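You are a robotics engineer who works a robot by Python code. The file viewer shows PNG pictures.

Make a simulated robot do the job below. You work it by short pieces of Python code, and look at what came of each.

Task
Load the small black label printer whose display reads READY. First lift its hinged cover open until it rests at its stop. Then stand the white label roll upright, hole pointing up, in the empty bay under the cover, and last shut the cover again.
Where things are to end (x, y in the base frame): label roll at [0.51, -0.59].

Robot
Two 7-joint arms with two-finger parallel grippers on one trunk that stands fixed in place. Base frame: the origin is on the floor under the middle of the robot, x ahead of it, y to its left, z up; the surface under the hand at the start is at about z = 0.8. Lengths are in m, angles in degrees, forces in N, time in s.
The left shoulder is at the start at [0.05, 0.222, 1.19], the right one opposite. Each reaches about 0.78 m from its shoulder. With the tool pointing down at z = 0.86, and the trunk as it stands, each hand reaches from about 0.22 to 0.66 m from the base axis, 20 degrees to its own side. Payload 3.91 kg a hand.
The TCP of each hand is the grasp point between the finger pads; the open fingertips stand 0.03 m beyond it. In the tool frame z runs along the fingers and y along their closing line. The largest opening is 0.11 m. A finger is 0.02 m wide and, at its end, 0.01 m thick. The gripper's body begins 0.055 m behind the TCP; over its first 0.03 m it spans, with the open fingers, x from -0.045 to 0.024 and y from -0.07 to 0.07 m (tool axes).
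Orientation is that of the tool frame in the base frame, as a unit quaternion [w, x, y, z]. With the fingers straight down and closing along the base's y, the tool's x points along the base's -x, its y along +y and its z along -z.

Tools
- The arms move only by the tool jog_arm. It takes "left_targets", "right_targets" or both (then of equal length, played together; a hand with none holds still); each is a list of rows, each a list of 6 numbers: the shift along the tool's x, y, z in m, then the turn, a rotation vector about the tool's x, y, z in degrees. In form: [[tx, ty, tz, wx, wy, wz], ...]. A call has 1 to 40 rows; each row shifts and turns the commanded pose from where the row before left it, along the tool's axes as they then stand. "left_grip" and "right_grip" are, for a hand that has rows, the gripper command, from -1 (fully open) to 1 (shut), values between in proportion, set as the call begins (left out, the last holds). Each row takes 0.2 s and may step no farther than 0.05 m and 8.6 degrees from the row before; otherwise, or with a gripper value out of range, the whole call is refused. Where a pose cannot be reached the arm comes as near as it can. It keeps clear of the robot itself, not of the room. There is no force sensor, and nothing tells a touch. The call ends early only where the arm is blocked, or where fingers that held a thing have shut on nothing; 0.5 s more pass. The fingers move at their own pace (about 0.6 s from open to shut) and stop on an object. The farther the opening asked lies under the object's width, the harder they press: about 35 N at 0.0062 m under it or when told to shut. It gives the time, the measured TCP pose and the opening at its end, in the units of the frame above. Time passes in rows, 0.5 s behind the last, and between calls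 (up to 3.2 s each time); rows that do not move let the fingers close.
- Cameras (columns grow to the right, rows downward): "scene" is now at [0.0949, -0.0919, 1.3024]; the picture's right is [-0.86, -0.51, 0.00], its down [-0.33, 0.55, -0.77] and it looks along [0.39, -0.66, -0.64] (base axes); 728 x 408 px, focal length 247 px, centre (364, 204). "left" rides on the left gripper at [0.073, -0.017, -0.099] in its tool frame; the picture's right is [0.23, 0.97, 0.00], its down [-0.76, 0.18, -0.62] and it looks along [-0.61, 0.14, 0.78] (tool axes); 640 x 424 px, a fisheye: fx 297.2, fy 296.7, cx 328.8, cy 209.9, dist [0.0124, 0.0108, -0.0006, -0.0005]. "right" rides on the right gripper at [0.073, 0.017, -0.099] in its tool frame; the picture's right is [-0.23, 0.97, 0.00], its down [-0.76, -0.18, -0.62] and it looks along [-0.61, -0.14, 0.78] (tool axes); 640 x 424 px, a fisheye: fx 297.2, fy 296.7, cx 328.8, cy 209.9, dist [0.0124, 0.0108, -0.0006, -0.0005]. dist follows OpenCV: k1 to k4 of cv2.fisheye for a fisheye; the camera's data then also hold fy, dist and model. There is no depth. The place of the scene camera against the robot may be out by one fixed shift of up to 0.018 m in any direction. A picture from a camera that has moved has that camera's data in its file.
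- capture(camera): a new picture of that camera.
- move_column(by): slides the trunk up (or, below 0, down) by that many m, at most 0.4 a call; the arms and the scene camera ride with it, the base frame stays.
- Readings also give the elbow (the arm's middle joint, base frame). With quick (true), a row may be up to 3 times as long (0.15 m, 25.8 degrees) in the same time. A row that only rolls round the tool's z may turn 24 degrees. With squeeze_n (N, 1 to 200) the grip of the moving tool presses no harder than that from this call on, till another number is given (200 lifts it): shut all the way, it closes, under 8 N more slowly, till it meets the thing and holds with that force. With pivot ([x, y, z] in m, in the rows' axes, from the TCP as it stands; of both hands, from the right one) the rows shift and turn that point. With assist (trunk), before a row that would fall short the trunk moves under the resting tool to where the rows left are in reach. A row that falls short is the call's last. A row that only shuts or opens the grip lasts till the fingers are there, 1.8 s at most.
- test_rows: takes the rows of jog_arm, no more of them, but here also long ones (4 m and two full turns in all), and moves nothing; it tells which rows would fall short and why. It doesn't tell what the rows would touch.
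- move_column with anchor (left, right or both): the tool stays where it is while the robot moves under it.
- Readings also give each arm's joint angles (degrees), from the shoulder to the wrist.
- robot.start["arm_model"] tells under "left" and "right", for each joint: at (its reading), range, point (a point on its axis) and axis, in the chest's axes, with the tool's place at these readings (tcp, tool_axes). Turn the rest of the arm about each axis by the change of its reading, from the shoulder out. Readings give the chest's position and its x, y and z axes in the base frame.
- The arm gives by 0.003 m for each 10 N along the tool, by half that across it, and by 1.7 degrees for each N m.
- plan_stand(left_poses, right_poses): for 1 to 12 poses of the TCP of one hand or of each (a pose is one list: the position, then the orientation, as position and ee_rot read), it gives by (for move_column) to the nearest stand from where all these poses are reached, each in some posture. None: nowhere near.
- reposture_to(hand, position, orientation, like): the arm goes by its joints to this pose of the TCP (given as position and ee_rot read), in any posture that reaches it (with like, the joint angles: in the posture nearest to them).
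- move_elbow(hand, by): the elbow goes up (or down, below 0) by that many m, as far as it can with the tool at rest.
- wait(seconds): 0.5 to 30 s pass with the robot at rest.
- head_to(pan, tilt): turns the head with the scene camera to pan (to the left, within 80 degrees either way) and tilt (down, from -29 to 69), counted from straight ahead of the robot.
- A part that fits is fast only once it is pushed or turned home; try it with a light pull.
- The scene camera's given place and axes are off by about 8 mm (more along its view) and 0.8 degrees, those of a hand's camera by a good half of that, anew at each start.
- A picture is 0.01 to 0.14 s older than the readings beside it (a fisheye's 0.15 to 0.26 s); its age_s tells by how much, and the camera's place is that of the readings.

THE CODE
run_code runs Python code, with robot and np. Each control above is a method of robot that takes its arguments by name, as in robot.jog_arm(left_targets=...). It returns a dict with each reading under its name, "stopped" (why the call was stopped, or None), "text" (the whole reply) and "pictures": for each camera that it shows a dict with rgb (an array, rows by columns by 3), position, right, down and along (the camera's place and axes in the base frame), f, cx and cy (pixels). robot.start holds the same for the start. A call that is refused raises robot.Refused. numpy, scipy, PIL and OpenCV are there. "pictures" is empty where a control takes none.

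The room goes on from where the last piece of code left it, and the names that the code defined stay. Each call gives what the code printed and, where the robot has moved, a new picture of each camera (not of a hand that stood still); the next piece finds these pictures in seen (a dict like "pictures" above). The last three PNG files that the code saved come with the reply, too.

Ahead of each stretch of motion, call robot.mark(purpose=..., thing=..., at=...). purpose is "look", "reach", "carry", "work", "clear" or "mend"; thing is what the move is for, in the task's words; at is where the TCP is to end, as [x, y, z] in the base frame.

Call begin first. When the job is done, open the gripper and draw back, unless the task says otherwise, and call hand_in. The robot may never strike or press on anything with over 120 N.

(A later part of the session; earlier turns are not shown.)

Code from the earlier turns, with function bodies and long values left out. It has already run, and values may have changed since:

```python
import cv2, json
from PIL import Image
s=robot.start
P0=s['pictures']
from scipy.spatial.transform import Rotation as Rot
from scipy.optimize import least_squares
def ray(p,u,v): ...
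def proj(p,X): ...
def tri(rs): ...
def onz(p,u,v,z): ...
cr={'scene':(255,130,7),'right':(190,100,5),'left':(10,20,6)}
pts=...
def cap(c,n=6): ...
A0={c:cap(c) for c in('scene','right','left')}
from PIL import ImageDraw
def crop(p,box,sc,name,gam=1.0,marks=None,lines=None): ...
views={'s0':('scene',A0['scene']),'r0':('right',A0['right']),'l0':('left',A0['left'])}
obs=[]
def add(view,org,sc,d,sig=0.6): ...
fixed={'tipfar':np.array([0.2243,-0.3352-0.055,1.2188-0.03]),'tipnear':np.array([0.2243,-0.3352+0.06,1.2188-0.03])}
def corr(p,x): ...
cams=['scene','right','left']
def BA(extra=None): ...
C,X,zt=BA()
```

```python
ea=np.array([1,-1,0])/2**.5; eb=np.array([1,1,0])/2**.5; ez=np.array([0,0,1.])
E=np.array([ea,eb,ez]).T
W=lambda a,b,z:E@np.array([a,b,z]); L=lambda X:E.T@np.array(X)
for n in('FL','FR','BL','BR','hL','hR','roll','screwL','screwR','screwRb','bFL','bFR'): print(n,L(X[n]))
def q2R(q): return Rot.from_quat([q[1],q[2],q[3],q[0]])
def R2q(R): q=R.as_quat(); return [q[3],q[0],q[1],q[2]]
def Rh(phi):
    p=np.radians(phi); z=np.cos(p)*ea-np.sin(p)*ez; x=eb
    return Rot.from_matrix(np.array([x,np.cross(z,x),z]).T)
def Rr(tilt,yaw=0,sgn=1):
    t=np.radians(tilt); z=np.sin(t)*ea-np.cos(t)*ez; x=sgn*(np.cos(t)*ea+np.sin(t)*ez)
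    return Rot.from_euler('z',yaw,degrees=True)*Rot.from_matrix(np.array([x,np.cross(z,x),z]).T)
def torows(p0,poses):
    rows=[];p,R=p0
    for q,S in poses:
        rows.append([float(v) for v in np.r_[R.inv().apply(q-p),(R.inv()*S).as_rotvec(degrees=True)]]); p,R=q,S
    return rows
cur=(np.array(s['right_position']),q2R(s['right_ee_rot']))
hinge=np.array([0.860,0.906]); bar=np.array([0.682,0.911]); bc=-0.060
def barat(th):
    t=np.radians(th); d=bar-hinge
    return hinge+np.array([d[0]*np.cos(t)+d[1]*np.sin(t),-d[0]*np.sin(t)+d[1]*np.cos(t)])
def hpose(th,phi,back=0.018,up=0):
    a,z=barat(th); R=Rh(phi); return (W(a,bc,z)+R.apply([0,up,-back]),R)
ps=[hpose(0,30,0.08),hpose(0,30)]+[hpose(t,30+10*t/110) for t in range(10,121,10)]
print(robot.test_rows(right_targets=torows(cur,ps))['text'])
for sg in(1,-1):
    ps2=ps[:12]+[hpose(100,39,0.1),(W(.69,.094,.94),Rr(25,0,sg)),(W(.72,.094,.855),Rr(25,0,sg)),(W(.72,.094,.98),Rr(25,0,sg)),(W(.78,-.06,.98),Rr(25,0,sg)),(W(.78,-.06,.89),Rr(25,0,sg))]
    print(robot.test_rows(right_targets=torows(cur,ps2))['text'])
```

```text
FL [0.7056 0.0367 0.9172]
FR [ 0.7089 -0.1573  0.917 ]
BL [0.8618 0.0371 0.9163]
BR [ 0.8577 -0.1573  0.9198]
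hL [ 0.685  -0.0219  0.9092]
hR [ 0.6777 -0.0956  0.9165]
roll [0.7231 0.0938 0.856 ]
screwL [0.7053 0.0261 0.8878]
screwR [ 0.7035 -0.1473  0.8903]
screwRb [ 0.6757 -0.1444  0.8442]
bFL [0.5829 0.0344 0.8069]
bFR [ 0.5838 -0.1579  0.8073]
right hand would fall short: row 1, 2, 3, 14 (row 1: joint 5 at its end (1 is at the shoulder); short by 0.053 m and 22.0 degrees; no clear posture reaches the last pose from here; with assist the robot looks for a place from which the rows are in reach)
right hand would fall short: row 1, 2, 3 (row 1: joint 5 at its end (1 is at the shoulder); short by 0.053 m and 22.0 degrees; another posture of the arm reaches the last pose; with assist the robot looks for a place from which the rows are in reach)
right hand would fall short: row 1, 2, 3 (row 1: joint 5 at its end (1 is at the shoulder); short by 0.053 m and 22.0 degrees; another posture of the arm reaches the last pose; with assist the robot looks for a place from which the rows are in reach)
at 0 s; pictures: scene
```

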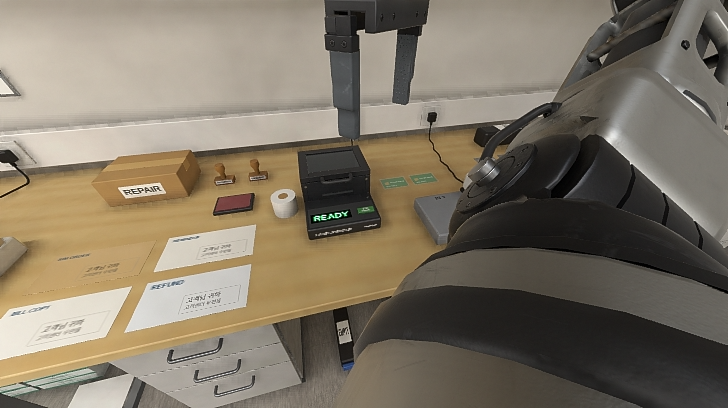

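```python
M=s['arm_model']['right']; q0=np.array(M['at']); rng=np.array(M['range'])
PT=np.array(M['point']); AX=np.array(M['axis']); AX/=np.linalg.norm(AX,axis=1)[:,None]
chest=np.array(s['chest position'])
def fk(q,ch=None):
    ch=chest if ch is None else ch
    R=np.eye(3);t=np.zeros(3);J=[]
    for i in range(7):
        J.append(R@PT[i]+t+ch)
        Ri=cv2.Rodrigues(AX[i]*np.radians(q[i]-q0[i]))[0]
        t=t+R@(PT[i]-Ri@PT[i]);R=R@Ri
    return R@np.array(M['tcp'])+t+ch,R@np.array(M['tool_axes']).T,J
def ik(p,R,qi,elz=None,ch=None,w=1e-5):
    Rm=R.as_matrix()
    def f(q):
        a,B,J=fk(q,ch); r=[a-p,0.2*cv2.Rodrigues(Rm.T@B)[0].ravel(),w*(q-qi)]
        if elz is not None: r.append([0.03*(J[3][2]-elz)])
        return np.concatenate(r)
    so=least_squares(f,np.clip(qi,rng[:,0]+1.1,rng[:,1]-1.1),bounds=(rng[:,0]+1,rng[:,1]-1))
    return so.x,np.linalg.norm(so.fun[:6])
np.set_printoptions(precision=3)
for nm,po in(('pre',hpose(0,30,0.08)),('grasp',hpose(0,30)),('grasp45',hpose(0,45)),('50',hpose(50,35)),('105',hpose(105,38)),('pick',(W(.72,.094,.855),Rr(25))),('place',(W(.78,-.06,.89),Rr(25)))):
    for elz in(1.35,1.25,1.15,1.05,0.95):
        for qi in([30,90,0,90,-90,60,-60],[30,90,0,90,90,-60,60]):
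            q,e=ik(*po,np.array(qi,float),elz)
            print(nm,elz,np.round(q),round(e,4),L(fk(q)[2][3]))
```

```text
pre 1.35 [ -50.  146.  -13.  126. -163.   65.   79.] 0.0072 [ 0.454 -0.1    1.332]
pre 1.35 [-23.  61.   5. 126.  -1. -76. 171.] 0.0005 [ 0.352 -0.332  1.053]
pre 1.25 [ -50.  146.  -13.  126. -163.   65.   79.] 0.0072 [ 0.454 -0.1    1.332]
pre 1.25 [-23.  61.   5. 126.  -1. -76. 171.] 0.0003 [ 0.352 -0.332  1.053]
pre 1.15 [ -50.  146.  -13.  126. -163.   65.   79.] 0.0072 [ 0.454 -0.1    1.332]
pre 1.15 [-23.  61.   5. 126.  -1. -76. 171.] 0.0002 [ 0.352 -0.332  1.053]
pre 1.05 [ -50.  146.  -13.  126. -163.   65.   79.] 0.0072 [ 0.454 -0.1    1.332]
pre 1.05 [-22.  60.   6. 126.  -2. -76. 170.] 0.0 [ 0.349 -0.331  1.048]
pre 0.95 [ -51.  146.  -13.  126. -163.   66.   79.] 0.0072 [ 0.455 -0.1    1.331]
pre 0.95 [-15.  33.  15. 126.  -8. -74. 141.] 0.0 [ 0.279 -0.273  0.949]
grasp 1.35 [ 110.   77. -146.  110. -163.   65.   25.] 0.0213 [ 0.45  -0.27   1.202]
grasp 1.35 [-12.  62.  -3. 112.  -1. -67. 171.] 0.0005 [ 0.369 -0.314  1.047]
grasp 1.25 [ 110.   77. -146.  110. -163.   65.   25.] 0.0213 [ 0.45  -0.27   1.202]
grasp 1.25 [-12.  61.  -3. 112.  -1. -67. 171.] 0.0003 [ 0.368 -0.314  1.047]
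grasp 1.15 [ 110.   77. -146.  110. -163.   65.   25.] 0.0213 [ 0.45  -0.271  1.202]
grasp 1.15 [-12.  61.  -3. 112.  -1. -67. 171.] 0.0002 [ 0.368 -0.314  1.047]
grasp 1.05 [ 110.   77. -146.  110. -163.   65.   25.] 0.0213 [ 0.45  -0.271  1.202]
grasp 1.05 [-12.  61.  -3. 112.  -1. -67. 171.] 0.0 [ 0.368 -0.314  1.046]
grasp 0.95 [ 110.   77. -146.  110. -163.   65.   25.] 0.0213 [ 0.45  -0.271  1.202]
grasp 0.95 [ -9.  35.  13. 112.  -7. -65. 141.] 0.0 [ 0.301 -0.257  0.949]
grasp45 1.35 [ 117.   82. -146.  109. -149.   58.   10.] 0.0001 [ 0.437 -0.292  1.199]
grasp45 1.35 [ -1.  77. -15. 109.  27. -67. 171.] 0.0005 [ 0.408 -0.313  1.117]
grasp45 1.25 [ 117.   82. -146.  109. -149.   58.   10.] 0.0 [ 0.437 -0.292  1.199]
grasp45 1.25 [ -1.  76. -15. 109.  27. -67. 171.] 0.0003 [ 0.408 -0.313  1.116]
grasp45 1.15 [  14.   83.  -35.  109. -152.   64.   -2.] 0.0 [ 0.42  -0.309  1.147]
grasp45 1.15 [ -1.  76. -15. 109.  26. -67. 171.] 0.0001 [ 0.408 -0.313  1.116]
grasp45 1.05 [  -6.   62.    1.  109. -159.   73.  -23.] 0.0 [ 0.381 -0.304  1.051]
grasp45 1.05 [ -6.  62.   1. 109.  21. -73. 156.] 0.0 [ 0.381 -0.304  1.049]
grasp45 0.95 [  -5.   52.    7.  109. -163.   76.  -34.] 0.0002 [ 0.362 -0.286  1.009]
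grasp45 0.95 [ -0.  35.  17. 109.   8. -80. 129.] 0.0 [ 0.33  -0.233  0.951]
50 1.35 [ 138.   84. -146.  104. -143.   62.   -9.] 0.0002 [ 0.429 -0.302  1.21 ]
50 1.35 [ 137.   84. -145.  104.   37.  -62.  171.] 0.0003 [ 0.429 -0.302  1.209]
50 1.25 [  88.   87.  -93.  104. -145.   65.  -13.] 0.0 [ 0.428 -0.305  1.189]
50 1.25 [ 87.  87. -92. 104.  35. -65. 167.] 0.0 [ 0.428 -0.305  1.189]
50 1.15 [  21.   81.  -19.  104. -148.   69.  -20.] 0.0 [ 0.425 -0.303  1.149]
50 1.15 [ 20.  81. -18. 104.  32. -69. 159.] 0.0 [ 0.425 -0.303  1.148]
50 1.05 [  13.   60.    6.  104. -159.   79.  -41.] 0.0 [ 0.412 -0.267  1.052]
50 1.05 [ 13.  59.   6. 104.  20. -79. 139.] 0.0 [ 0.412 -0.265  1.05 ]
50 0.95 [  15.   54.   10.  104. -163.   81.  -47.] 0.0001 [ 0.408 -0.248  1.028]
50 0.95 [ 26.  26.  26. 104.  -3. -85. 103.] 0.0 [ 0.384 -0.126  0.963]
105 1.35 [ 115.   53. -146.   44.  -89.   34.  -44.] 0.0001 [ 0.481 -0.161  1.254]
105 1.35 [ 115.   53. -146.   44.   91.  -34.  136.] 0.0001 [ 0.481 -0.161  1.254]
105 1.25 [ 108.   57. -126.   44. -103.   39.  -45.] 0.0 [ 0.483 -0.173  1.233]
105 1.25 [ 107.   58. -125.   44.   77.  -40.  135.] 0.0 [ 0.483 -0.173  1.232]
105 1.15 [  71.   55.  -42.   44. -145.   57.  -60.] 0.0 [ 0.484 -0.165  1.148]
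105 1.15 [ 71.  55. -41.  44.  34. -57. 119.] 0.0 [ 0.484 -0.164  1.146]
105 1.05 [  65.   47.  -14.   44. -163.   61.  -70.] 0.0001 [ 0.482 -0.137  1.121]
105 1.05 [ 64.  38.  11.  44.  -2. -62.  99.] 0.0001 [ 0.478 -0.099  1.108]
105 0.95 [  65.   47.  -14.   44. -163.   61.  -70.] 0.0003 [ 0.481 -0.137  1.121]
105 0.95 [ 64.  37.  14.  44.  -4. -62.  98.] 0.0003 [ 0.477 -0.094  1.107]
pick 1.35 [  97.   38. -146.   62.  -86.   38.   76.] 0.0001 [ 0.487 -0.076  1.204]
pick 1.35 [  90.   -5.  129.   62. -106.  -32.  171.] 0.001 [0.394 0.097 1.18 ]
pick 1.25 [  97.   38. -146.   62.  -86.   38.   76.] 0.0 [ 0.487 -0.076  1.204]
pick 1.25 [  89.   -6.  127.   62. -104.  -33.  171.] 0.0004 [0.392 0.099 1.176]
pick 1.15 [  77.   48. -102.   62. -113.   56.   71.] 0.0 [ 0.486 -0.123  1.14 ]
pick 1.15 [ 81. -10. 109.  62. -87. -43. 170.] 0.0 [0.373 0.109 1.136]
pick 1.05 [  48.   42.  -43.   62. -144.   74.   56.] 0.0 [ 0.453 -0.125  1.047]
pick 1.05 [ 73. -12.  95.  62. -75. -50. 171.] 0.0005 [0.362 0.108 1.105]
pick 0.95 [  40.   31.  -17.   62. -163.   79.   44.] 0.0001 [ 0.424 -0.097  1.005]
pick 0.95 [ 72. -12.  93.  62. -73. -51. 171.] 0.0011 [0.36  0.107 1.1  ]
place 1.35 [ 103.   58. -146.   60.  -79.   37.   48.] 0.0001 [ 0.484 -0.18   1.212]
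place 1.35 [ 103.   23.  146.   60. -131.  -26.  159.] 0.0002 [ 0.471 -0.025  1.235]
place 1.25 [ 103.   58. -146.   60.  -79.   37.   48.] 0.0 [ 0.484 -0.18   1.212]
place 1.25 [  99.   19.  137.   60. -114.  -31.  152.] 0.0 [ 0.464 -0.003  1.219]
place 1.15 [  67.   66.  -81.   60. -110.   56.   46.] 0.0 [ 0.47  -0.217  1.139]
place 1.15 [ 81.   8. 104.  60. -75. -52. 150.] 0.0 [0.439 0.037 1.139]
place 1.05 [  36.   52.  -16.   60. -142.   73.   32.] 0.0 [ 0.445 -0.195  1.05 ]
place 1.05 [ 57.  11.  65.  60. -39. -73. 164.] 0.0 [0.418 0.002 1.041]
place 0.95 [  35.   38.    9.   60. -163.   80.   20.] 0.0001 [ 0.429 -0.149  1.013]
place 0.95 [ 50.  15.  52.  60. -28. -77. 171.] 0.0001 [ 0.416 -0.026  1.019]
at 0 s; pictures: none, as the robot has not moved
```

```python
from scipy.spatial.transform import Slerp
def ease(t): return t*t*(3-2*t)*0.6+0.4*t
def bez(P,t):
    P=[np.array(p) for p in P]
    while len(P)>1: P=[a+(b-a)*t for a,b in zip(P[:-1],P[1:])]
    return P[0]
def path(p0,p1,n,ctrl=(),rend=1.0,rstart=0.0):
    sl=Slerp([0,1],Rot.concatenate([p0[1],p1[1]])); out=[]
    for i in range(1,n+1):
        t=ease(i/n); out.append((bez([p0[0],*ctrl,p1[0]],t),sl(float(np.clip((t-rstart)/(rend-rstart),0,1)))))
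    return out
for phi in(35,40,45,50,55):
    ps=path(cur,hpose(0,phi,0.08),24)
    rows=torows(cur,ps); print(phi,np.linalg.norm(np.array(rows)[:,:3],axis=1).max(),np.linalg.norm(np.array(rows)[:,3:],axis=1).max())
    ps+=[hpose(0,phi)]+[hpose(t,phi+(38-phi)*t/110) for t in range(10,111,10)]
    r=robot.test_rows(right_targets=torows(cur,ps)); print(r['text'])
print(r.keys())
```

```text
35 0.018554131239616346 7.58534931600117
right hand would fall short: row 23, 36 (row 23: joint 5 at its end (1 is at the shoulder); short by 0.004 m and 2.0 degrees; another posture of the arm reaches the last pose; with assist the robot looks for a place from which the rows are in reach)
40 0.01847711784812701 7.536858662588885
every row is in reach
45 0.01844011527040446 7.492607110788922
every row is in reach
50 0.01844364616956083 7.452711042099065
every row is in reach
55 0.01848766051585361 7.4172772270644645
every row is in reach
dict_keys(['stopped', 'text', 'every row is in reach', 'pictures'])
at 0 s; pictures: scene
```

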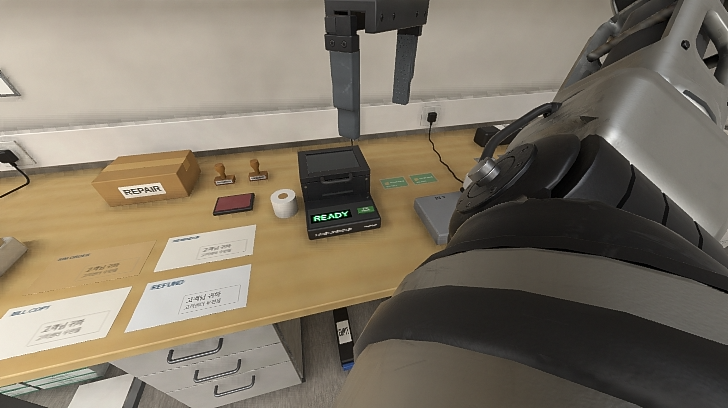

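```python
g=lambda w:float(1-2*w/0.11)
def go(poses,**kw):
    global cur,last
    r=robot.jog_arm(right_targets=torows(cur,poses),**kw); last=r
    m=(np.array(r['right_position']),q2R(r['right_ee_rot']))
    cur=poses[-1] if not r['stopped'] else m
    print(r['text']); print('stopped',r['stopped'],'at',np.round(L(m[0]),4),'err mm',1000*L(m[0]-poses[-1][0]),'deg',(poses[-1][1].inv()*m[1]).as_rotvec(degrees=True))
    return r
np.set_printoptions(precision=4)
tg=hpose(0,41,0.08)
robot.mark(purpose='reach',thing='hinged cover of the label printer (its handle)',at=[float(v) for v in hpose(0,41)[0]])
r=go(path(cur,tg,23),right_grip=g(0.035))
A1={c:cap(c) for c in('scene','right')}
crop(A1['right'],(120,0,520,300),4,'a.png',0.6)
```

```text
time: 5.1
left_position: [0.2785, -0.02, 1.3059]
left_ee_rot: [0.0, 0.0, 1.0, -0.001]
left_width: 0.11
left_joint angles: [139.0, 10.2, -84.7, 87.1, -41.2, 103.3, -94.6]
left_elbow: [0.2434, 0.255, 1.4147]
right_position: [0.3964, -0.483, 0.9631]
right_ee_rot: [0.383, 0.841, 0.348, 0.157]
right_width: 0.035
right_joint angles: [43.4, 91.4, -66.2, 124.0, -154.5, 70.1, 8.6]
right_elbow: [0.0649, -0.5199, 1.1886]
right joints allow a turn about the tool's z of: [160.0, -180.0]
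trunk travel left (down, up): [-0.432, 0.05]
chest position: [-0.0002, 0.0004, 1.191]
chest axes: [[1.0, 0.0, 0.0], [0.0, 1.0, 0.0], [0.0, 0.0, 1.0]]
head pan, tilt: [-59.2, 39.7]
stopped None at [ 0.6218 -0.0612  0.9631] err mm [ 0.2065 -1.2354 -0.3847] deg [ 0.0892 -0.1739 -0.0381]
at 5 s; pictures: scene, right, a.png
```

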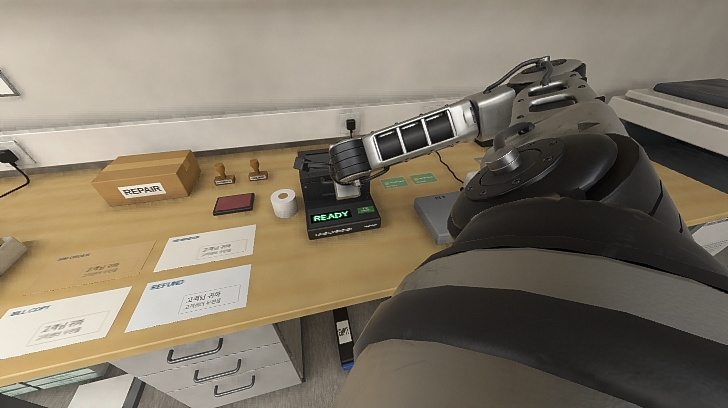

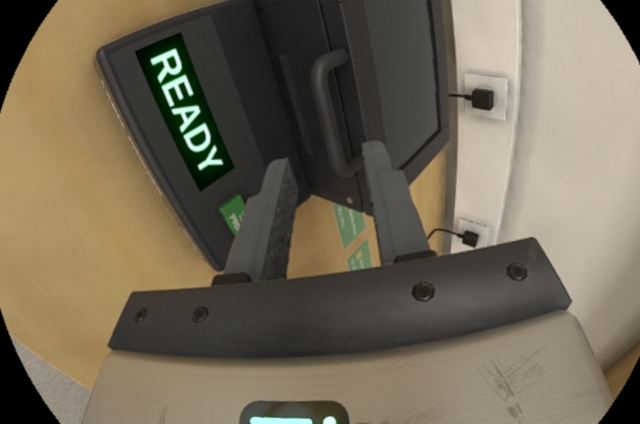

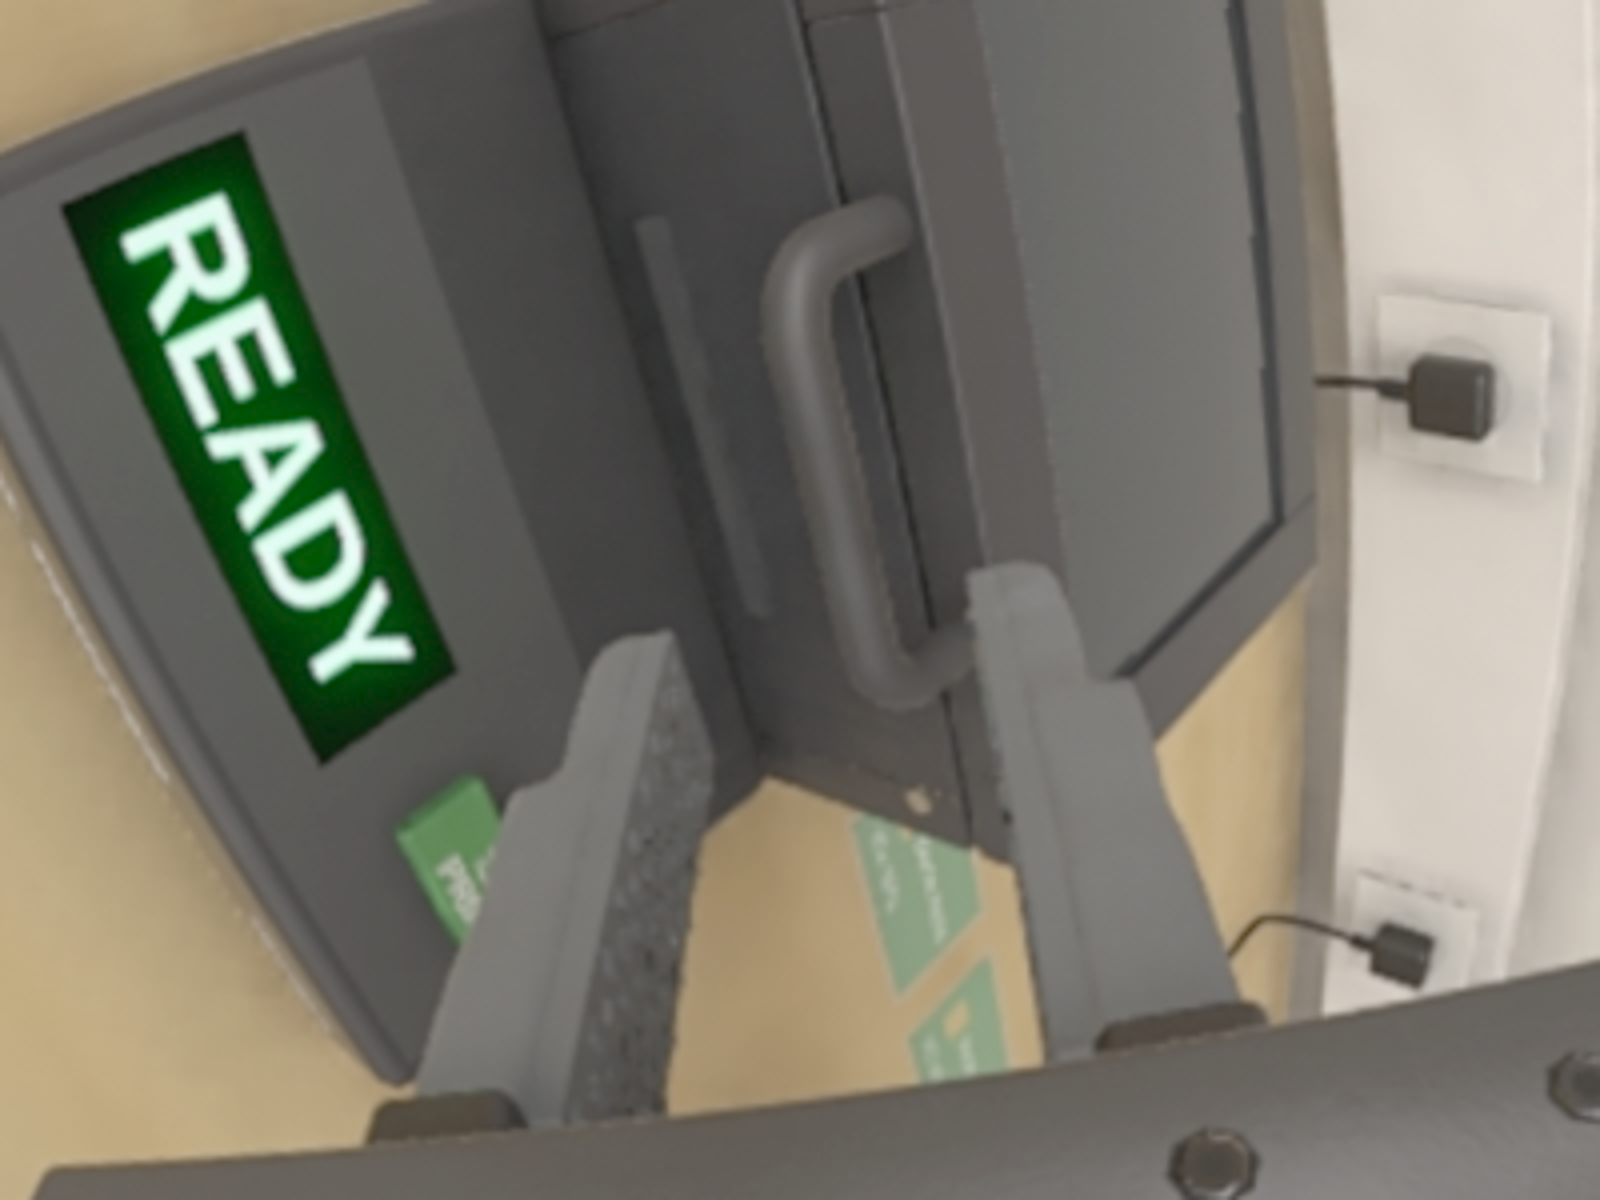

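```python
views['r1']=('right',A1['right']); views['s1']=('scene',A1['scene'])
add('r1',(120,0),4,dict(dTL=(245,129),dBR=(322,768),dBL=(61,206),dTR=(458,670),screwR=(919,798),BR=(1316,566),c1FR=(898,999),c1BR=(982,913),c2BL=(990,953),c2FL=(908,1035),plug=(1402,955),plug2=(1455,398),wBR=(1282,522),FR=(1020,866)))
add('s0',(290,140),10,dict(dBL=(212,838),dTR=(600,695),wBR=(626,88)))
add('r0',(190,100),5,dict(dBL=(630,398),dTR=(345,328)))
add('l0',(10,20),6,dict(dBL=(765,490),dTR=(556,338)))
C,X,zt=BA()
for n in('FL','FR','BL','BR','hL','hR','roll','screwL','screwR','screwRb','bFL','bFR','dTL','dTR','dBL','dBR','wBR'): print(n,L(X[n]))
p=corr(A1['right'],C['right'])
m=(np.array(last['right_position']),cur[1])
tips=[m[0]+m[1].apply([x,y,0.03]) for x in(.01,-.01) for y in(.0175,-.0175,.0275,-.0275)]
def box(a0,a1,b0,b1,z): return [W(a0,b0,z),W(a1,b0,z),W(a1,b1,z),W(a0,b1,z),W(a0,b0,z)]
def onpl(p,u,v,n,c):
    o,d=ray(p,u,v); return L(o+d*(c-o@n)/(d@n))
af=L(X['FR'])[0]
for nm,uv in dict(top1=(880,0),top2=(935,270),top3=(985,555),seam1=(800,5),seam2=(870,330),seam3=(928,600),seam4=(970,840),foot=(893,220),floor1=(552,40),floor2=(760,745)).items():
    print(nm,onpl(p,120+uv[0]/4,uv[1]/4,ea,af))
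crop(p,(120,0,520,300),4,'a.png',0.6,marks=tips,lines=[box(.707,.86,-.157,.037,.917),[W(.707,-.025,.911),W(.682,-.025,.911),W(.682,-.095,.911),W(.707,-.095,.911)]])
```

```text
cost 22.519323424837637 258 table 0.8005151038613217
scene [-0.0018  0.0101  0.0008] [-0.2363 -0.0418 -0.5011]
right [-0.0014  0.0011  0.0003] [-0.1348  0.2946 -0.529 ]
left [0.0006 0.0017 0.0009] [-0.2378 -0.2301  0.2004]
FL [0.7091 0.0376 0.9151]
FR [ 0.7067 -0.1562  0.9151]
BL [0.8659 0.0382 0.9144]
BR [ 0.8569 -0.1558  0.9211]
hL [ 0.6884 -0.0213  0.9069]
hR [ 0.6813 -0.0955  0.914 ]
roll [0.7265 0.0951 0.8536]
screwL [0.7088 0.027  0.8854]
screwR [ 0.7077 -0.1477  0.8874]
screwRb [ 0.6793 -0.1446  0.8413]
bFL [0.5856 0.0354 0.804 ]
bFR [ 0.5869 -0.1582  0.804 ]
dTL [0.6424 0.026  0.8364]
dTR [ 0.6409 -0.0835  0.838 ]
dBL [0.6075 0.0258 0.8403]
dBR [ 0.6062 -0.0814  0.8439]
wBR [ 0.8404 -0.1347  0.9176]
top1 [0.7067 0.0152 0.9194]
top2 [ 0.7067 -0.0289  0.919 ]
top3 [ 0.7067 -0.0812  0.9184]
seam1 [0.7067 0.0172 0.9036]
seam2 [ 0.7067 -0.0395  0.9025]
seam3 [ 0.7067 -0.0934  0.9027]
seam4 [ 0.7067 -0.1541  0.9013]
foot [ 0.7067 -0.0202  0.9126]
floor1 [0.7067 0.0243 0.8394]
floor2 [ 0.7067 -0.1469  0.8375]
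at 5 s; pictures: a.png
```

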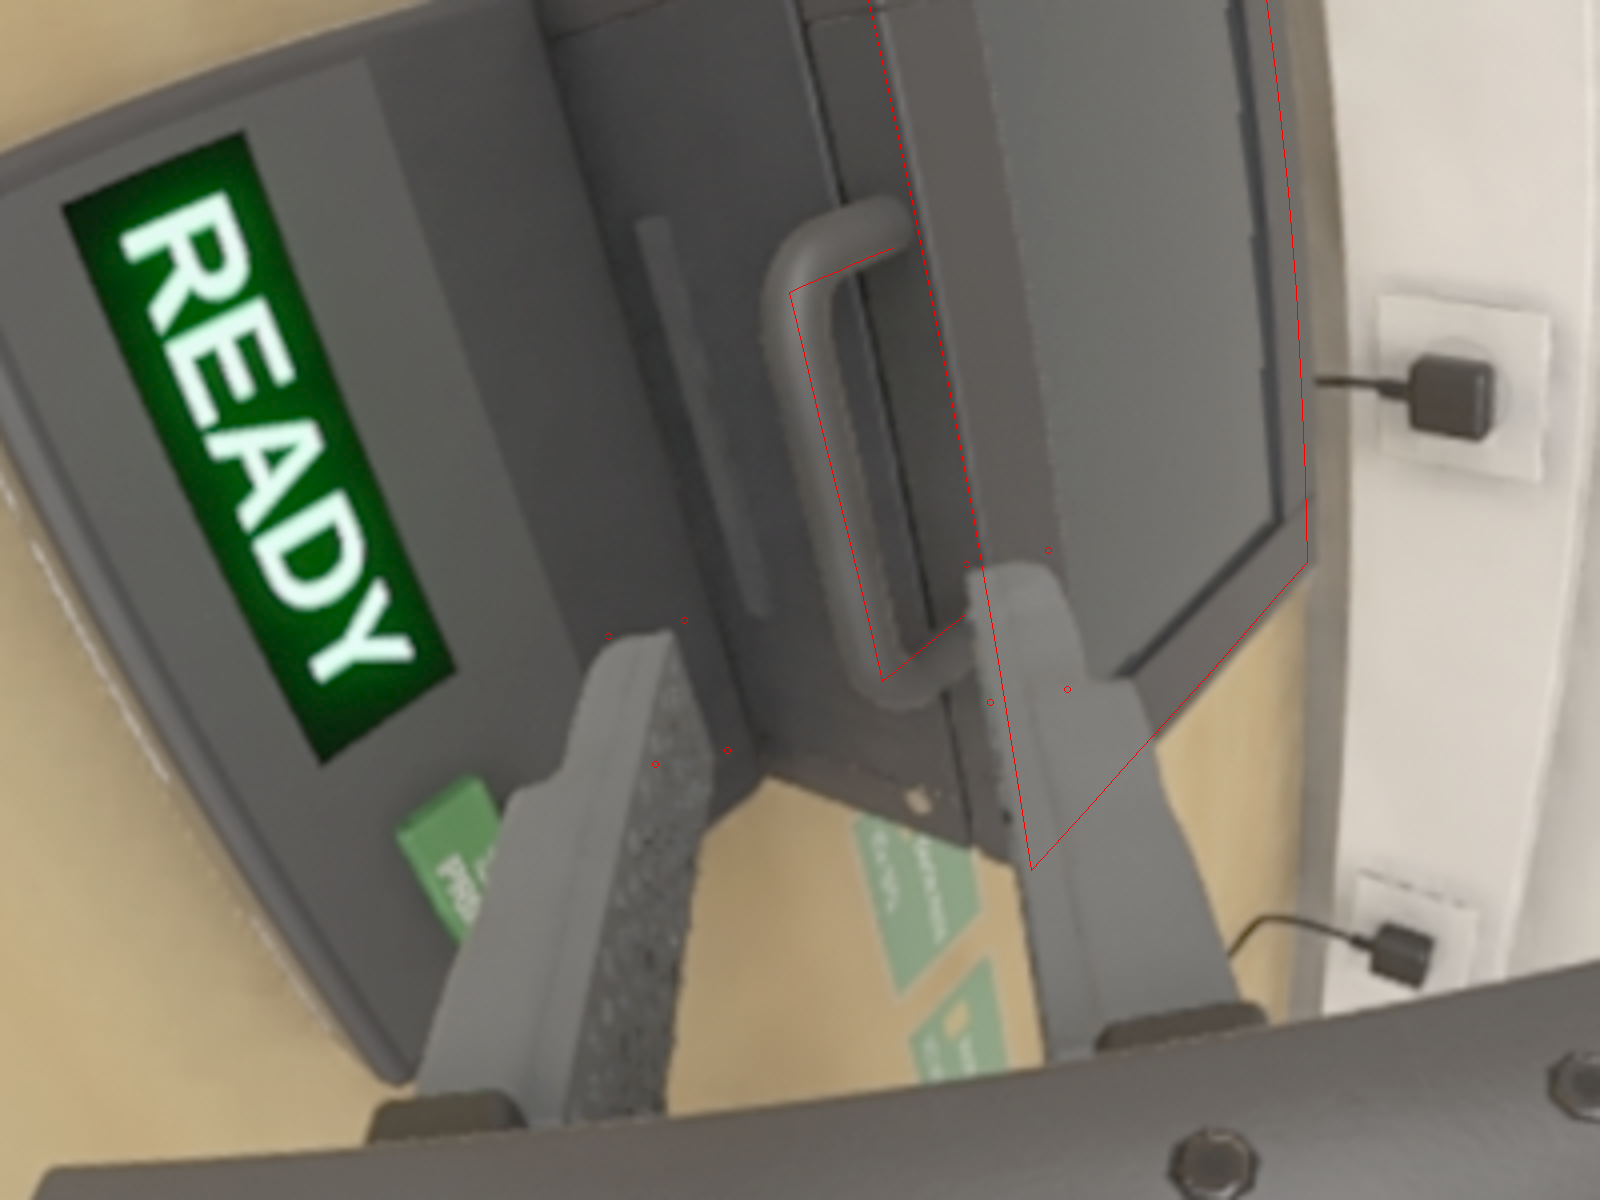

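```python
# tool pose as the camera data imply it
Bt=np.array([P0['right'][k] for k in('right','down','along')]).T
R00=q2R(s['right_ee_rot']).as_matrix(); Bt=R00.T@Bt; ct=R00.T@(P0['right']['position']-np.array(s['right_position'])); print(ct)
def toolpose(p):
    B=np.array([p[k] for k in('right','down','along')]).T; R=Rot.from_matrix(B@Bt.T); return p['position']-R.apply(ct),R
m=toolpose(A1['right']); print(L(m[0]))
fixed['t1']=m[0]+m[1].apply([.01,-.0175,.03]); fixed['t2']=m[0]+m[1].apply([.01,.0175,.03]); fixed['t3']=m[0]+m[1].apply([-.01,-.0175,.03])
add('r1',(120,0),4,dict(t1=(672,630),t2=(968,571),t3=(716,757)),2.5)
def extra(X,C):
    r=[]
    for grp in(('dTL','dTR','dBL','dBR'),('FL','FR','BL','BR','wBR'),('screwL','screwR')):
        z=np.array([X[n][2] for n in grp]); r.append((z-z.mean())/0.0003)
    r.append((X['FL']+X['BR']-X['FR']-X['BL'])/0.0003); r.append((X['dTL']+X['dBR']-X['dTR']-X['dBL'])/0.0003)
    r.append([(X['FL']-X['FR'])@(X['FL']-X['BL'])/0.19/0.0003])
    return r
C,X,zt=BA(extra)
for n in('FL','FR','BL','BR','hL','hR','roll','screwL','screwR','bFL','bFR','dTL','dTR','dBL','dBR','wBR'): print(n,L(X[n]))
for v,n,uv,sg in obs:
    Y=X.get(n,fixed.get(n))
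    if Y is not None:
        e=proj(corr(views[v][1],C[views[v][0]]),Y)-uv
        if np.linalg.norm(e)>0.9: print(v,n,e)
```

```text
[ 0.0724  0.016  -0.0983]
[ 0.6226 -0.0599  0.9642]
cost 35.06488799280304 282 table 0.8017178961253483
scene [-0.002   0.0107  0.0004] [-0.1331 -0.0627 -0.3612]
right [-0.0003 -0.0009 -0.0002] [-0.4251  0.218  -0.5197]
left [0.0007 0.0022 0.0006] [-0.331  -0.2855  0.2378]
FL [0.7097 0.0387 0.9169]
FR [ 0.7084 -0.1564  0.9169]
BL [0.8649 0.0376 0.917 ]
BR [ 0.8636 -0.1576  0.9171]
hL [ 0.6884 -0.021   0.908 ]
hR [ 0.6812 -0.0952  0.915 ]
roll [0.7267 0.0955 0.8551]
screwL [0.7085 0.0273 0.8871]
screwR [ 0.7092 -0.148   0.8871]
bFL [0.586  0.0359 0.805 ]
bFR [ 0.5869 -0.1575  0.8049]
dTL [0.642  0.0266 0.8401]
dTR [ 0.6411 -0.0822  0.8401]
dBL [0.6089 0.0266 0.8402]
dBR [ 0.6081 -0.0822  0.8402]
wBR [ 0.8433 -0.1357  0.917 ]
r0 FL [-0.0288  0.9146]
r0 dTL [-0.2392  1.1046]
l0 dTL [-0.3533  1.3782]
r0 dBR [-0.5846 -0.8401]
l0 dBR [ 0.4191 -1.8708]
s0 hR [-0.4694 -0.8293]
s0 tipfar [-1.0397  0.3238]
r1 BR [-1.4886 -1.3786]
r1 FR [2.5914 0.4463]
r0 dTR [-0.5957  0.7069]
l0 dTR [-0.9498  0.636 ]
r1 t1 [ 3.2977 -2.0434]
r1 t2 [ 0.1743 -1.2276]
r1 t3 [ 3.1483 -1.1451]
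at 5 s; pictures: none, as the robot has not moved
```

```python
hinge=np.array([0.864,0.906]); bar=np.array([0.684,0.910]); bc=-0.059
print(robot.test_rows(right_targets=torows(cur,[hpose(0,38,0.04),hpose(0,36)]+[hpose(t,36+4*t/100) for t in range(10,101,10)]))['text'])
r=go(path(cur,hpose(0,39,0.04),4),right_grip=g(0.022))
A2={c:cap(c) for c in('right',)}
p=corr(A2['right'],C['right'])
crop(p,(120,0,520,300),4,'a.png',0.6,lines=[box(.709,.864,-.157,.038,.917),[W(.709,-.019,.910),W(.684,-.019,.910),W(.684,-.099,.910),W(.709,-.099,.910)]])
```

```text
every row is in reach
time: 6.2
left_position: [0.2787, -0.0201, 1.3059]
left_ee_rot: [0.0, 0.0, 1.0, -0.001]
left_width: 0.11
left_joint angles: [139.0, 10.2, -84.7, 87.1, -41.2, 103.3, -94.6]
left_elbow: [0.2434, 0.255, 1.4147]
right_position: [0.4197, -0.5044, 0.9346]
right_ee_rot: [0.398, 0.835, 0.345, 0.162]
right_width: 0.022
right_joint angles: [41.3, 86.6, -67.6, 115.3, -160.1, 65.8, 9.7]
right_elbow: [0.0817, -0.5166, 1.1657]
right joints allow a turn about the tool's z of: [160.0, -180.0]
trunk travel left (down, up): [-0.432, 0.05]
chest position: [-0.0001, 0.0003, 1.191]
chest axes: [[1.0, 0.0, -0.0001], [0.0, 1.0, 0.0001], [0.0001, -0.0001, 1.0]]
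head pan, tilt: [-59.2, 39.7]
stopped None at [ 0.6534 -0.0599  0.9346] err mm [ 0.5232 -0.8919 -0.5728] deg [ 0.1274 -0.3124 -0.0472]
at 6 s; pictures: scene, right, a.png
```

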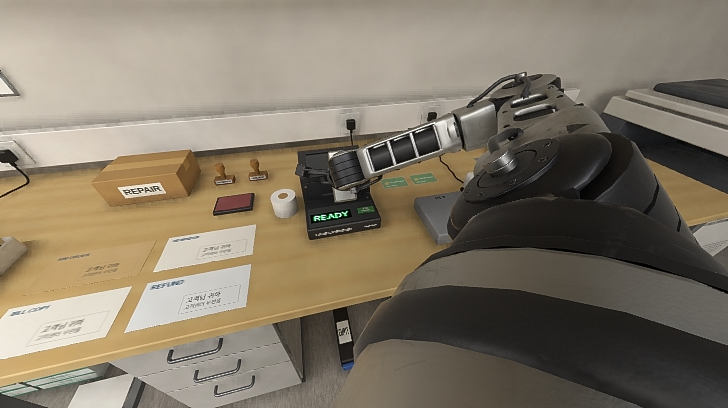

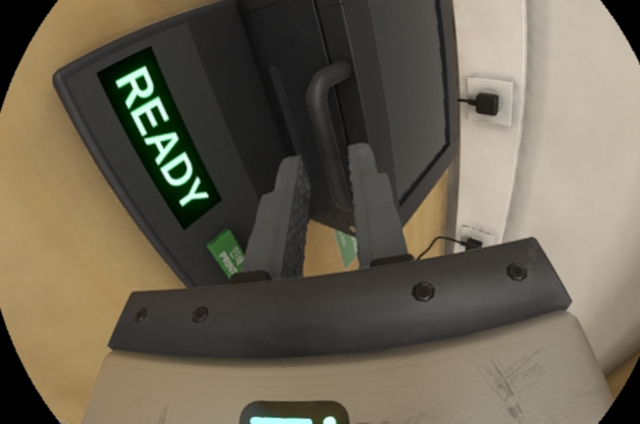

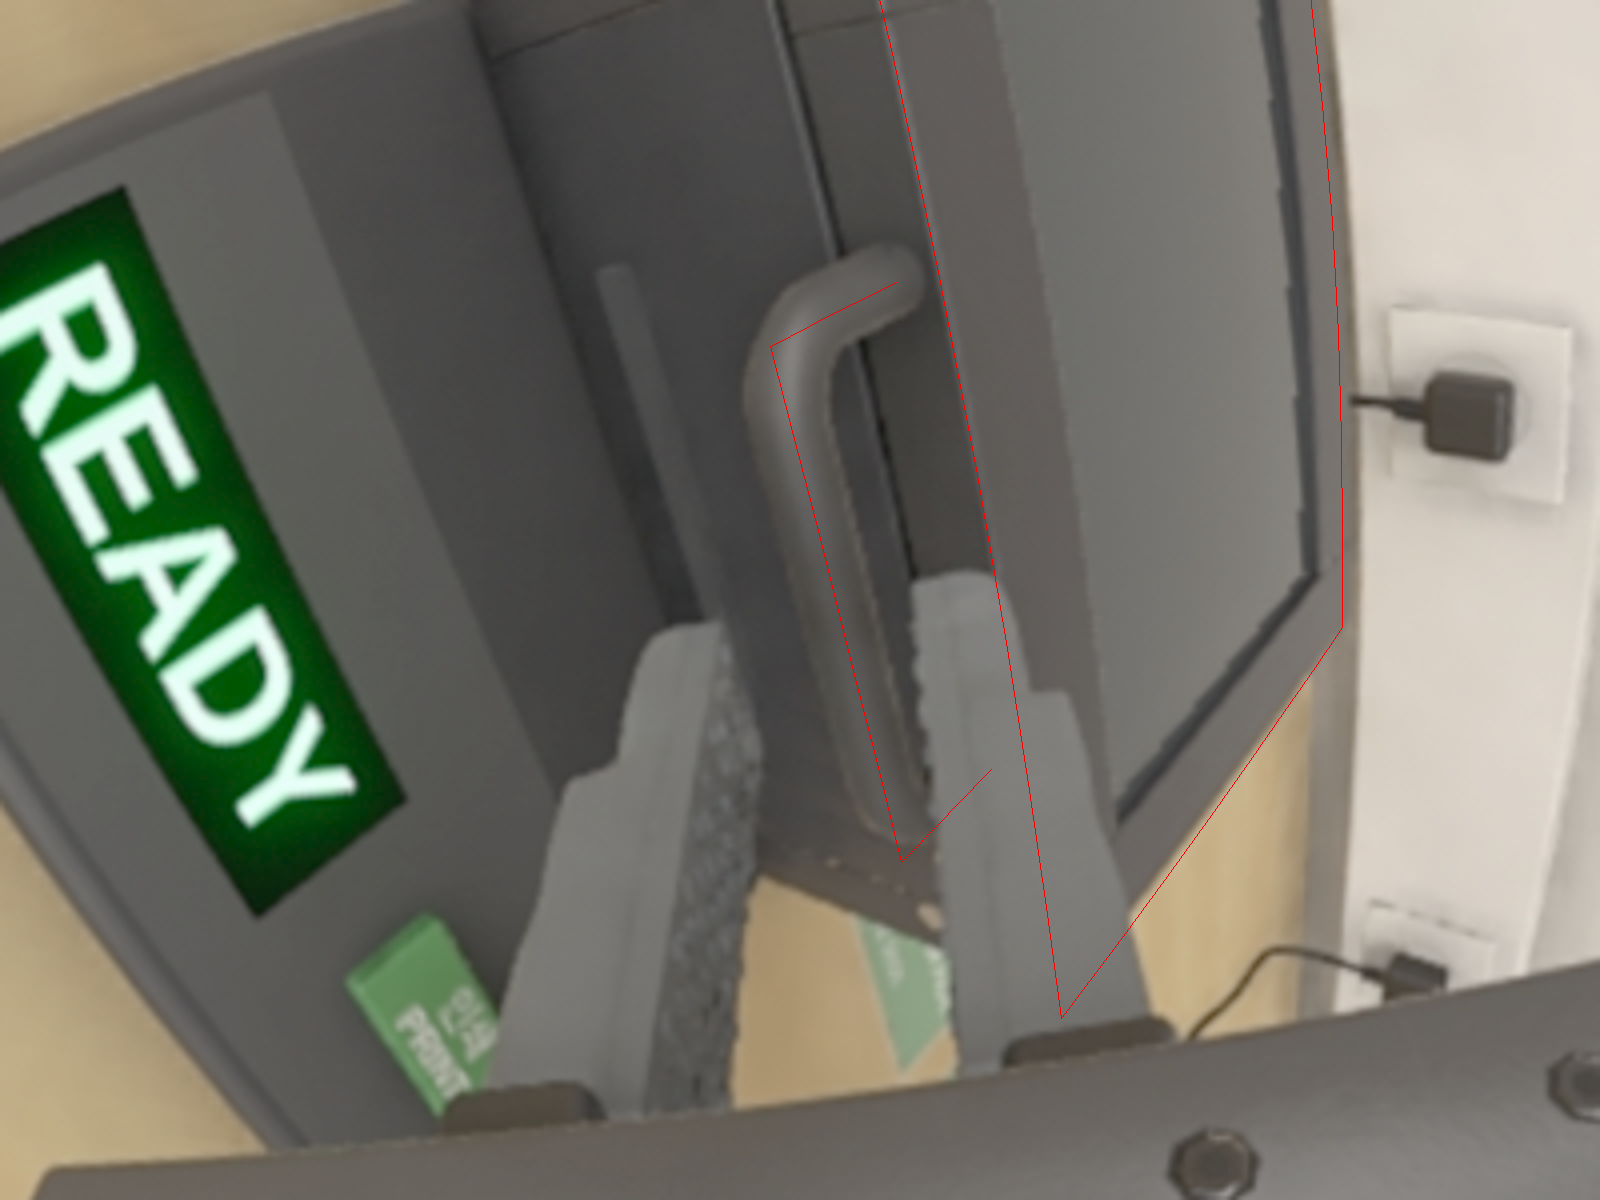

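```python
bar=np.array([0.6843,0.9107])
r=go(path(cur,hpose(0,37.5,0.017),3))
r=go([cur],right_grip=1,squeeze_n=15)
A3={c:cap(c) for c in('right',)}
crop(A3['right'],(120,0,520,300),3,'a.png',0.6)
if 0.005<r['right_width']<0.015:
    robot.mark(purpose='work',thing='hinged cover of the label printer (lift it open)',at=[float(v) for v in hpose(100,42,0.017)[0]])
    r=go([hpose(t,37.5+t*0.15,0.017) for t in(2,6,11,16,21,26,31,35)])
    A4={c:cap(c) for c in('right','scene')}
    crop(A4['right'],(120,0,520,300),3,'b.png',0.6)
    crop(A4['scene'],(255,100,405,255),6,'c.png',0.6)
```

```text
time: 7.3
left_position: [0.2785, -0.0199, 1.3059]
left_ee_rot: [0.0, 0.0, 1.0, -0.001]
left_width: 0.11
left_joint angles: [139.0, 10.2, -84.7, 87.1, -41.2, 103.3, -94.6]
left_elbow: [0.2434, 0.255, 1.4147]
right_position: [0.4337, -0.5167, 0.9205]
right_ee_rot: [0.407, 0.83, 0.343, 0.167]
right_width: 0.022
right_joint angles: [40.6, 84.0, -68.0, 110.2, -162.7, 63.2, 10.0]
right_elbow: [0.0866, -0.5188, 1.1577]
right joints allow a turn about the tool's z of: [160.0, -180.0]
trunk travel left (down, up): [-0.432, 0.05]
chest position: [-0.0003, 0.0005, 1.191]
chest axes: [[1.0, 0.0, 0.0001], [0.0, 1.0, -0.0001], [-0.0001, 0.0001, 1.0]]
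head pan, tilt: [-59.2, 39.7]
stopped None at [ 0.672  -0.0587  0.9205] err mm [ 1.2213  0.3101 -0.5489] deg [ 0.3039 -0.1878  0.0015]
time: 8.6
left_position: [0.2787, -0.0201, 1.3059]
left_ee_rot: [0.0, 0.0, 1.0, -0.001]
left_width: 0.11
left_joint angles: [139.0, 10.2, -84.7, 87.1, -41.2, 103.3, -94.6]
left_elbow: [0.2434, 0.255, 1.4147]
right_position: [0.4334, -0.5165, 0.9203]
right_ee_rot: [0.409, 0.828, 0.345, 0.167]
right_width: 0.0097
right_joint angles: [40.5, 84.0, -68.0, 110.4, -163.2, 63.4, 10.0]
right_elbow: [0.0866, -0.5188, 1.1577]
right joints allow a turn about the tool's z of: [160.0, -180.0]
trunk travel left (down, up): [-0.432, 0.05]
chest position: [-0.0001, 0.0002, 1.1909]
chest axes: [[1.0, 0.0, -0.0002], [0.0, 1.0, 0.0002], [0.0002, -0.0002, 1.0]]
head pan, tilt: [-59.2, 39.7]
stopped None at [ 0.6717 -0.0588  0.9203] err mm [ 0.8677  0.2394 -0.7489] deg [ 0.0592 -0.1341 -0.3059]
time: 10.6
left_position: [0.2785, -0.02, 1.3059]
left_ee_rot: [0.0, 0.0, 1.0, -0.001]
left_width: 0.11
left_joint angles: [139.0, 10.2, -84.7, 87.1, -41.2, 103.3, -94.6]
left_elbow: [0.2434, 0.255, 1.4147]
right_position: [0.4585, -0.5408, 1.0248]
right_ee_rot: [0.369, 0.847, 0.353, 0.151]
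right_width: 0.0097
right_joint angles: [51.3, 86.9, -56.7, 106.7, -138.5, 68.5, -15.0]
right_elbow: [0.0822, -0.5155, 1.1795]
right joints allow a turn about the tool's z of: [180.0, -150.0]
trunk travel left (down, up): [-0.432, 0.05]
chest position: [-0.0002, 0.0003, 1.191]
chest axes: [[1.0, 0.0, 0.0], [0.0, 1.0, 0.0001], [0.0, -0.0001, 1.0]]
head pan, tilt: [-59.2, 39.7]
stopped None at [ 0.7066 -0.0582  1.0248] err mm [-0.3989  0.8051  0.3387] deg [ 0.2808 -0.0872 -0.2877]
at 11 s; pictures: scene, right, a.png, b.png, c.png
```

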